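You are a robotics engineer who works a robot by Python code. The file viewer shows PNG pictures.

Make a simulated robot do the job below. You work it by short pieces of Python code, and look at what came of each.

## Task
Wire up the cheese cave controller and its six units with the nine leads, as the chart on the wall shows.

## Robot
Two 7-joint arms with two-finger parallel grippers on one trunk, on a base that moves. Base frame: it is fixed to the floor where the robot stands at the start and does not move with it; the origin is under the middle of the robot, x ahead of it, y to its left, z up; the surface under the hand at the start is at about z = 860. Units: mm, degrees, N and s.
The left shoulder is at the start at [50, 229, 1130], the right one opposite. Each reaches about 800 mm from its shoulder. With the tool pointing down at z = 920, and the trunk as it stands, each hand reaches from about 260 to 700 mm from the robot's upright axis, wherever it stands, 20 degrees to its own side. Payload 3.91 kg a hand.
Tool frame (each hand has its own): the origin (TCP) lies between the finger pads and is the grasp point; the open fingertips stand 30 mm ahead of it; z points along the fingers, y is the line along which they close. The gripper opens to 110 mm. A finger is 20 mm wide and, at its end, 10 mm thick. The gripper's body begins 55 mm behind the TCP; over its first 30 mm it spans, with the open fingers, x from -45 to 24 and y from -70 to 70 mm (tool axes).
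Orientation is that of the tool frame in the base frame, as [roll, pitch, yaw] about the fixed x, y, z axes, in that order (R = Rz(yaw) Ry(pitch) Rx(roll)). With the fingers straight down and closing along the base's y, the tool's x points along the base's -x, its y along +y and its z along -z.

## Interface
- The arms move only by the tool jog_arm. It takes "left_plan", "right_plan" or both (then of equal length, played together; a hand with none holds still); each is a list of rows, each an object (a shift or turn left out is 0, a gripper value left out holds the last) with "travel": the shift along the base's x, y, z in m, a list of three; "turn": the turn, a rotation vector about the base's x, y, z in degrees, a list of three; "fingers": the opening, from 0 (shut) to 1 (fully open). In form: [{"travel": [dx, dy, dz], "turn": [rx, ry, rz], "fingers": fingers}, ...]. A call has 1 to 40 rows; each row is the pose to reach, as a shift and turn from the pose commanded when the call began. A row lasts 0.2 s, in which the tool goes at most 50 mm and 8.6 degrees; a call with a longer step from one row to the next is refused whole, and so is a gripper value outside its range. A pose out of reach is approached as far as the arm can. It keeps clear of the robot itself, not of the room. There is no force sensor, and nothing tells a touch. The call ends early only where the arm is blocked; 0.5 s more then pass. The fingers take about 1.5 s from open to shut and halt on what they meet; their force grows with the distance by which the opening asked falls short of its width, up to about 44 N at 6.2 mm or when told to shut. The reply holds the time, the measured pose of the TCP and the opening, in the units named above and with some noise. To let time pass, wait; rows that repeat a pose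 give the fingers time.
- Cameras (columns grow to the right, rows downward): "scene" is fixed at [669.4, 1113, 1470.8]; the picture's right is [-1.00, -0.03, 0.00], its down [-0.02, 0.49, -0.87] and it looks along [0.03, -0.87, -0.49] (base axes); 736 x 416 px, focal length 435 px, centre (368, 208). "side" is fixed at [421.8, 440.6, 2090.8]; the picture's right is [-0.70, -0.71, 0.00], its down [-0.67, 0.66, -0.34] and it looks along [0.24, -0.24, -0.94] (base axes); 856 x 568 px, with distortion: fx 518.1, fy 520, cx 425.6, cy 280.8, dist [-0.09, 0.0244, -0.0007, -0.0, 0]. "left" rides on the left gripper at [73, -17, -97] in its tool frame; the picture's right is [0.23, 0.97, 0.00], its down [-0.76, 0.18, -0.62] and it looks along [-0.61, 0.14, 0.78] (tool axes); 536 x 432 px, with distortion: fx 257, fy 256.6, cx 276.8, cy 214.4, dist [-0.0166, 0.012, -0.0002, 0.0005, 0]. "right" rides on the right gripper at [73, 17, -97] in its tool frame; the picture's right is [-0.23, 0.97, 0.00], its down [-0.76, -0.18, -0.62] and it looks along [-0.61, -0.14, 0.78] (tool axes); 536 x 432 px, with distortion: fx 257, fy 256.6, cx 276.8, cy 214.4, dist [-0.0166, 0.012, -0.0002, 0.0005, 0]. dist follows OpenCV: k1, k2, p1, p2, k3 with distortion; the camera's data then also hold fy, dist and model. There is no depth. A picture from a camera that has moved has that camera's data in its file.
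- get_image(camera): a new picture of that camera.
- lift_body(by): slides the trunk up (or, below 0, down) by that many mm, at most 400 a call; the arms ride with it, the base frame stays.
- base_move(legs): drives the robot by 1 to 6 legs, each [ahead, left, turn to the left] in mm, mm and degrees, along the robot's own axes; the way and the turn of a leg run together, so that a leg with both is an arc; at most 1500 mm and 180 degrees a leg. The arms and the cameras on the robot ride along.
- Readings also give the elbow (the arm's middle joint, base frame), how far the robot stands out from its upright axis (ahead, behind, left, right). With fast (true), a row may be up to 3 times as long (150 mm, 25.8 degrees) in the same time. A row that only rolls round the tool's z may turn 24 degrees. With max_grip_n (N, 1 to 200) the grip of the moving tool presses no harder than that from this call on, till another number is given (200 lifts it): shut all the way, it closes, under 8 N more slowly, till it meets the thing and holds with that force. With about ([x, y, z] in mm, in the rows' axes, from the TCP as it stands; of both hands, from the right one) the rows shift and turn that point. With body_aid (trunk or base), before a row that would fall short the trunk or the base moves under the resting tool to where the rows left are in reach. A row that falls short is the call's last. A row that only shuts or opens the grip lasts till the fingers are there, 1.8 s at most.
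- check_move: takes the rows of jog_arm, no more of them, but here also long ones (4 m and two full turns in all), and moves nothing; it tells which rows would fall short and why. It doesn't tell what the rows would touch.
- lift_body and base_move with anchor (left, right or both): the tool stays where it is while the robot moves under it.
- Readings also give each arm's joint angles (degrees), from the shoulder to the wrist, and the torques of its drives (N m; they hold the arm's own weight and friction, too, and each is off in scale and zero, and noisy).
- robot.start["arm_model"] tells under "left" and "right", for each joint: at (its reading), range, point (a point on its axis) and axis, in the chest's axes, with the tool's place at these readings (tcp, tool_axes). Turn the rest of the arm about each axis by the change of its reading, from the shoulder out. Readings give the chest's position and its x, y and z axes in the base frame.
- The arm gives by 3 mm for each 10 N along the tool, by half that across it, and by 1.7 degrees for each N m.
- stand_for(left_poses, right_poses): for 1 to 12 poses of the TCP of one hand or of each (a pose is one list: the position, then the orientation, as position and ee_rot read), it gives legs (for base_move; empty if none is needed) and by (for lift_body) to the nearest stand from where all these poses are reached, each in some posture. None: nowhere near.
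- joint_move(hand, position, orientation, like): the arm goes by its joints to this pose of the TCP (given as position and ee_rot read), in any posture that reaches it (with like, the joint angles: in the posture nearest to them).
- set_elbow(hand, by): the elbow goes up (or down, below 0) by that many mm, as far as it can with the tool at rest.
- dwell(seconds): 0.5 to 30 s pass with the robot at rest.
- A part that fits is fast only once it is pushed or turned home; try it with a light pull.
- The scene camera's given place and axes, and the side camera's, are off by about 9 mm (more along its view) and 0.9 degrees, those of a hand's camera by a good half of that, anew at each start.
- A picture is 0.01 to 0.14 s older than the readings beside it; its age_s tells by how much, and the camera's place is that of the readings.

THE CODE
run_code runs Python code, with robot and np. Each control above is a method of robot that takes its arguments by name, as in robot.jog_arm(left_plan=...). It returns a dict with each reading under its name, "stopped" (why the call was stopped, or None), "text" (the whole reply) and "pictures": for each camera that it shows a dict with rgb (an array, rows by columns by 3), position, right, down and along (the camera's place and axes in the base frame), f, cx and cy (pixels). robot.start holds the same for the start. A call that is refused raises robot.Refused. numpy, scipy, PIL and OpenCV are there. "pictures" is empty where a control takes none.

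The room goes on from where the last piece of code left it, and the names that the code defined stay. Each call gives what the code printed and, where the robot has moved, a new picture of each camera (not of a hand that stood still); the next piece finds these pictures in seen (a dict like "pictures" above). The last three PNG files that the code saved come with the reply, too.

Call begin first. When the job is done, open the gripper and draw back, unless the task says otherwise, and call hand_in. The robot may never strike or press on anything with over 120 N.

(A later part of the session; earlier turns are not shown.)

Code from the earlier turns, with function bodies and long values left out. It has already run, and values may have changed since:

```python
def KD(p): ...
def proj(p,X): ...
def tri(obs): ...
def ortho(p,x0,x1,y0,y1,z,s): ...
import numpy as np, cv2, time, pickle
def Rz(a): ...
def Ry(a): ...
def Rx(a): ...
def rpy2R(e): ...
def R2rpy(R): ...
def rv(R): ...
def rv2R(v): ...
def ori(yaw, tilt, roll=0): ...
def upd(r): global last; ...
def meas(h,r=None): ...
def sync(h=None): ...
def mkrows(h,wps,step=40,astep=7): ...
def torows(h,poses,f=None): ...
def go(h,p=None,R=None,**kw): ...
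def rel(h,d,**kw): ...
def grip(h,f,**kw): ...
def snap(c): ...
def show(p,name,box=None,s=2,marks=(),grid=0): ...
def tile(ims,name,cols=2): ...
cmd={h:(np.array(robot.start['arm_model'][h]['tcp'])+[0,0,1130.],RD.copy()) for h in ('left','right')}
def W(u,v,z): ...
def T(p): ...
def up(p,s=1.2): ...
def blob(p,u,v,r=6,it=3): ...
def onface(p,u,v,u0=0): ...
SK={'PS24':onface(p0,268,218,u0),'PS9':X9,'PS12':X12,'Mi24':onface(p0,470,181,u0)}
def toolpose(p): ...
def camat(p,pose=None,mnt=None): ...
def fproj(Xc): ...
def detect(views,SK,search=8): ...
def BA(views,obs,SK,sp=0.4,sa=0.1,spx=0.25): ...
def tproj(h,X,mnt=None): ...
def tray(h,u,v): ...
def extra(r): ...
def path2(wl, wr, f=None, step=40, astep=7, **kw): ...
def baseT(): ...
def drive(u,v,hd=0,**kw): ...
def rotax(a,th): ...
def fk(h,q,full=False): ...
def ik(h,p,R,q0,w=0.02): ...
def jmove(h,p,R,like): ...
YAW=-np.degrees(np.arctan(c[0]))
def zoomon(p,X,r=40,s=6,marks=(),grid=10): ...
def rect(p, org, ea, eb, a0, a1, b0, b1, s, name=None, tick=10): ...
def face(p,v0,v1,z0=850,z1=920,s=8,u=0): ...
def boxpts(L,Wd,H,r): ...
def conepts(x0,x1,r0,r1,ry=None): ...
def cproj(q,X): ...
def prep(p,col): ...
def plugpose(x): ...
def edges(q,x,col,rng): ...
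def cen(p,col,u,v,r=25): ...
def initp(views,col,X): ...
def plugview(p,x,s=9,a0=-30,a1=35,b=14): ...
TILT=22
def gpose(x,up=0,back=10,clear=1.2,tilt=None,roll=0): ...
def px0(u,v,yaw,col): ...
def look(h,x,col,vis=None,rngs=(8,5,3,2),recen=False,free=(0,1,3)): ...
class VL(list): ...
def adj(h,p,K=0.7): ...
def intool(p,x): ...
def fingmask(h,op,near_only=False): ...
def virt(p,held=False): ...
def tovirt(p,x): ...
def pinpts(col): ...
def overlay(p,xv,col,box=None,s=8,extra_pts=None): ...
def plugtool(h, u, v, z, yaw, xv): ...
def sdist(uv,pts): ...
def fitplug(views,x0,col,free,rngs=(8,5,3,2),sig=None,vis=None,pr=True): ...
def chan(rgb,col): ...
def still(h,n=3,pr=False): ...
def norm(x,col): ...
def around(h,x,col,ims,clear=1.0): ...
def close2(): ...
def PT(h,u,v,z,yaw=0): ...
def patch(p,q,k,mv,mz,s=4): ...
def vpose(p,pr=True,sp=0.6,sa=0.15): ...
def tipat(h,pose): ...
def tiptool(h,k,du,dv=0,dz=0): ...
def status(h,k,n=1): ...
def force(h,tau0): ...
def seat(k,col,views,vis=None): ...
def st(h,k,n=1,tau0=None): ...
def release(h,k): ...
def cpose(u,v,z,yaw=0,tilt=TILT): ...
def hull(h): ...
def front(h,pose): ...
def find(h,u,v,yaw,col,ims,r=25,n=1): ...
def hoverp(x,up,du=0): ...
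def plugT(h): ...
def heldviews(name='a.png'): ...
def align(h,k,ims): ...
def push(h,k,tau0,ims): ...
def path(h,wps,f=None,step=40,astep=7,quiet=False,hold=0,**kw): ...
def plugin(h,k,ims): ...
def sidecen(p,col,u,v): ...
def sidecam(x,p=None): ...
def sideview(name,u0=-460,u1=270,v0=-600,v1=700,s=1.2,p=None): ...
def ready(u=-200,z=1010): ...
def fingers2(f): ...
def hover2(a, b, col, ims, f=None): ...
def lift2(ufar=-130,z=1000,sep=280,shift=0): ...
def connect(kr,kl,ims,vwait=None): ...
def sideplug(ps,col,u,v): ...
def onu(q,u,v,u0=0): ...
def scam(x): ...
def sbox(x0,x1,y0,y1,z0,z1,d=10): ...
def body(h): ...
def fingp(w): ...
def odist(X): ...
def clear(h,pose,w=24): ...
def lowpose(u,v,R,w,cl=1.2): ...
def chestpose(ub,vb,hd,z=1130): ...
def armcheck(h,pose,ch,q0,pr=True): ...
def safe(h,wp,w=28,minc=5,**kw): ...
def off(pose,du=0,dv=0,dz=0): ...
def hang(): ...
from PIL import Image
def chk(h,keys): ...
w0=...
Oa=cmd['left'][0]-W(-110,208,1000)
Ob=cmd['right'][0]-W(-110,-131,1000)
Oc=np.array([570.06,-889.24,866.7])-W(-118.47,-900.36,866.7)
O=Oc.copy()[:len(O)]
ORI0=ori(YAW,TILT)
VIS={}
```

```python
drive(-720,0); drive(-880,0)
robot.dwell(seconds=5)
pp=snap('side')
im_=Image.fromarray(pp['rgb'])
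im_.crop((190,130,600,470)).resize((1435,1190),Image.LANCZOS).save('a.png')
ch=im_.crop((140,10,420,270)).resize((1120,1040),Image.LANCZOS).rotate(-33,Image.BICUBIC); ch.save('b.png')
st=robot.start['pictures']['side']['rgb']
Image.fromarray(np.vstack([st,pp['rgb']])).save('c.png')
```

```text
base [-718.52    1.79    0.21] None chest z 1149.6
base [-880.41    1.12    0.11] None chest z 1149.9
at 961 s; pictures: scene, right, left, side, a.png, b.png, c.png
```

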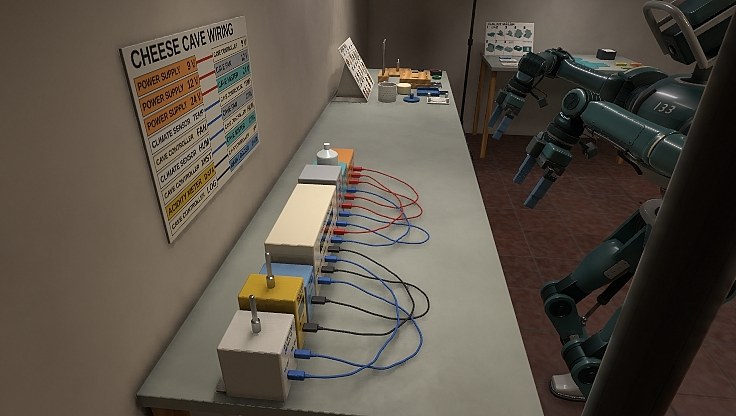

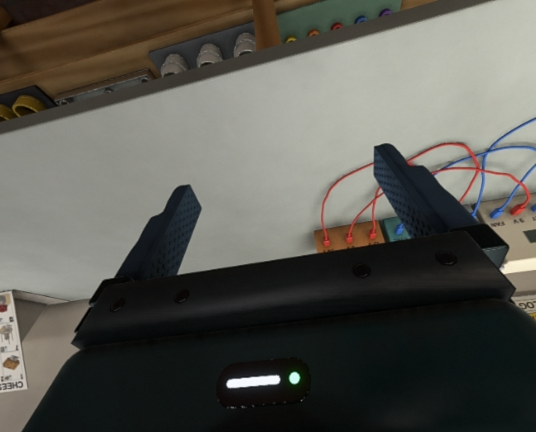

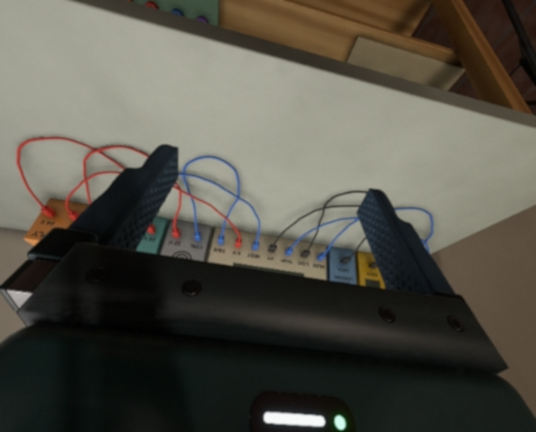

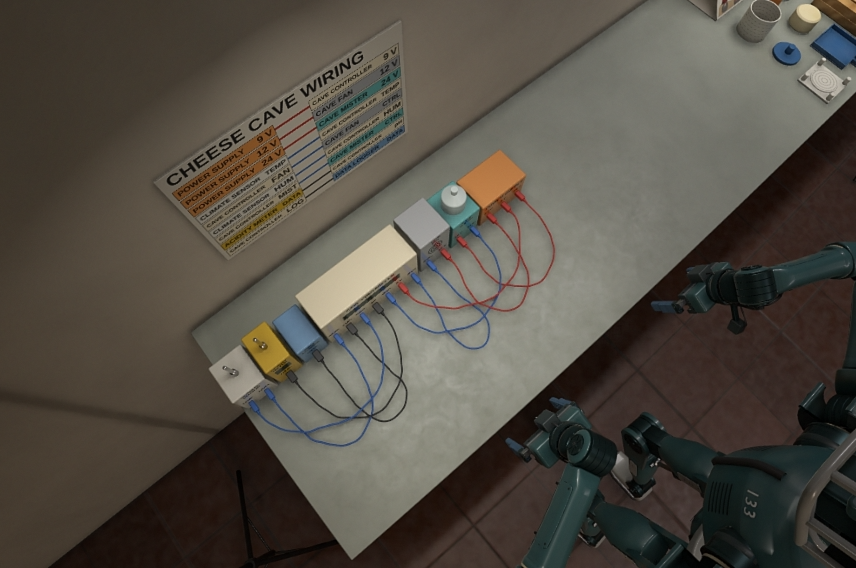

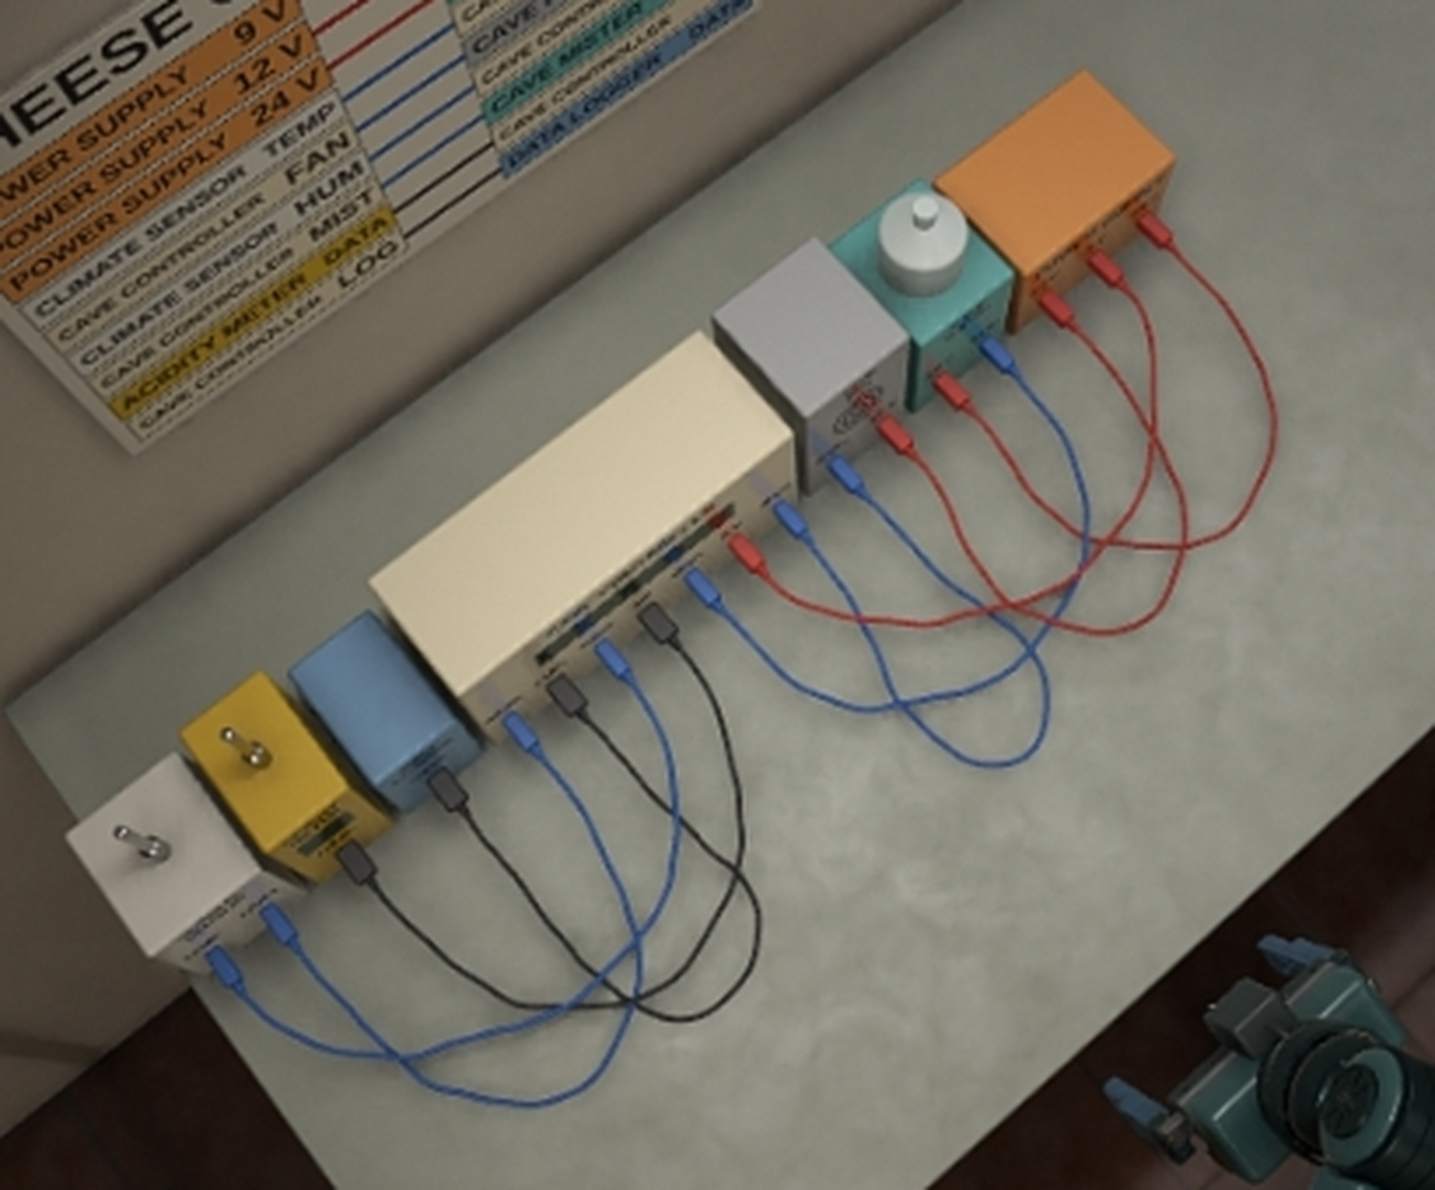

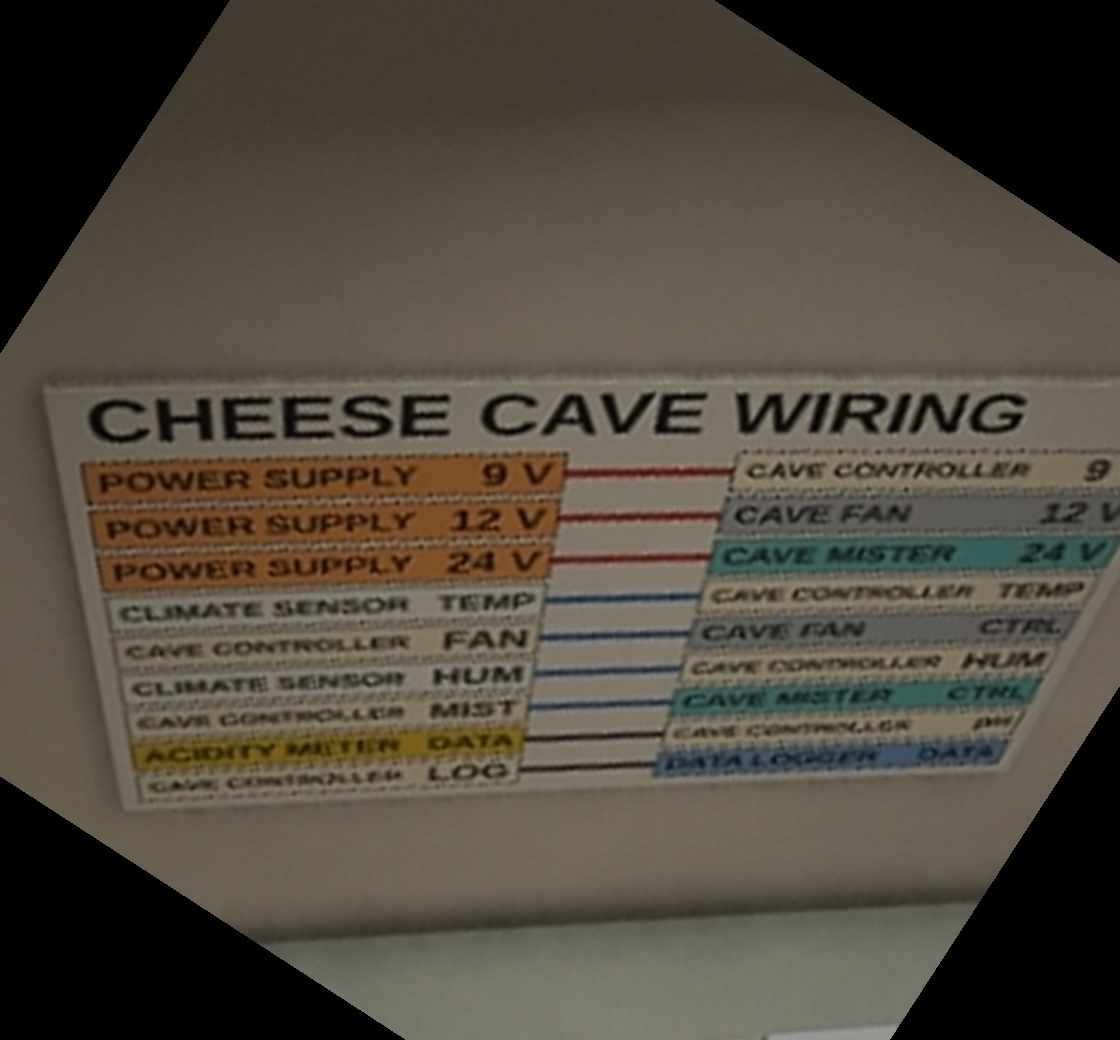

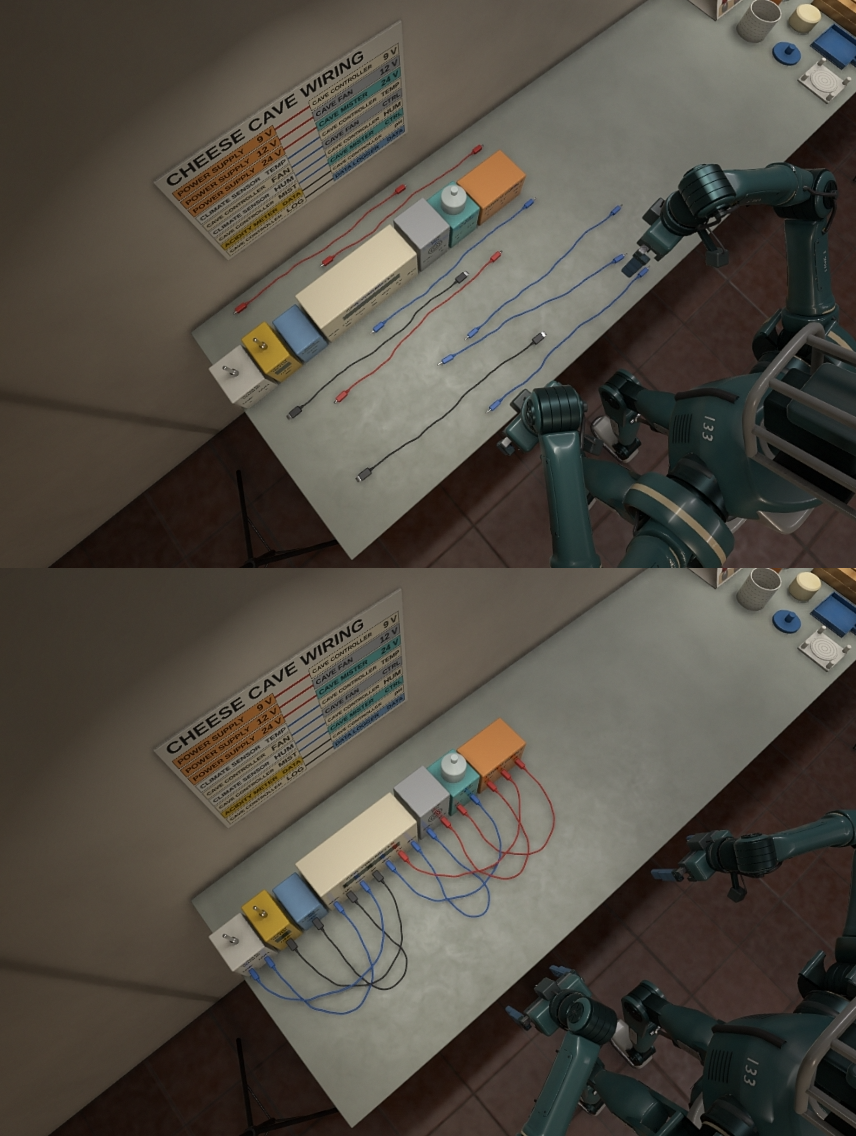

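Request:
hand_in()

```text
Handed in.
```

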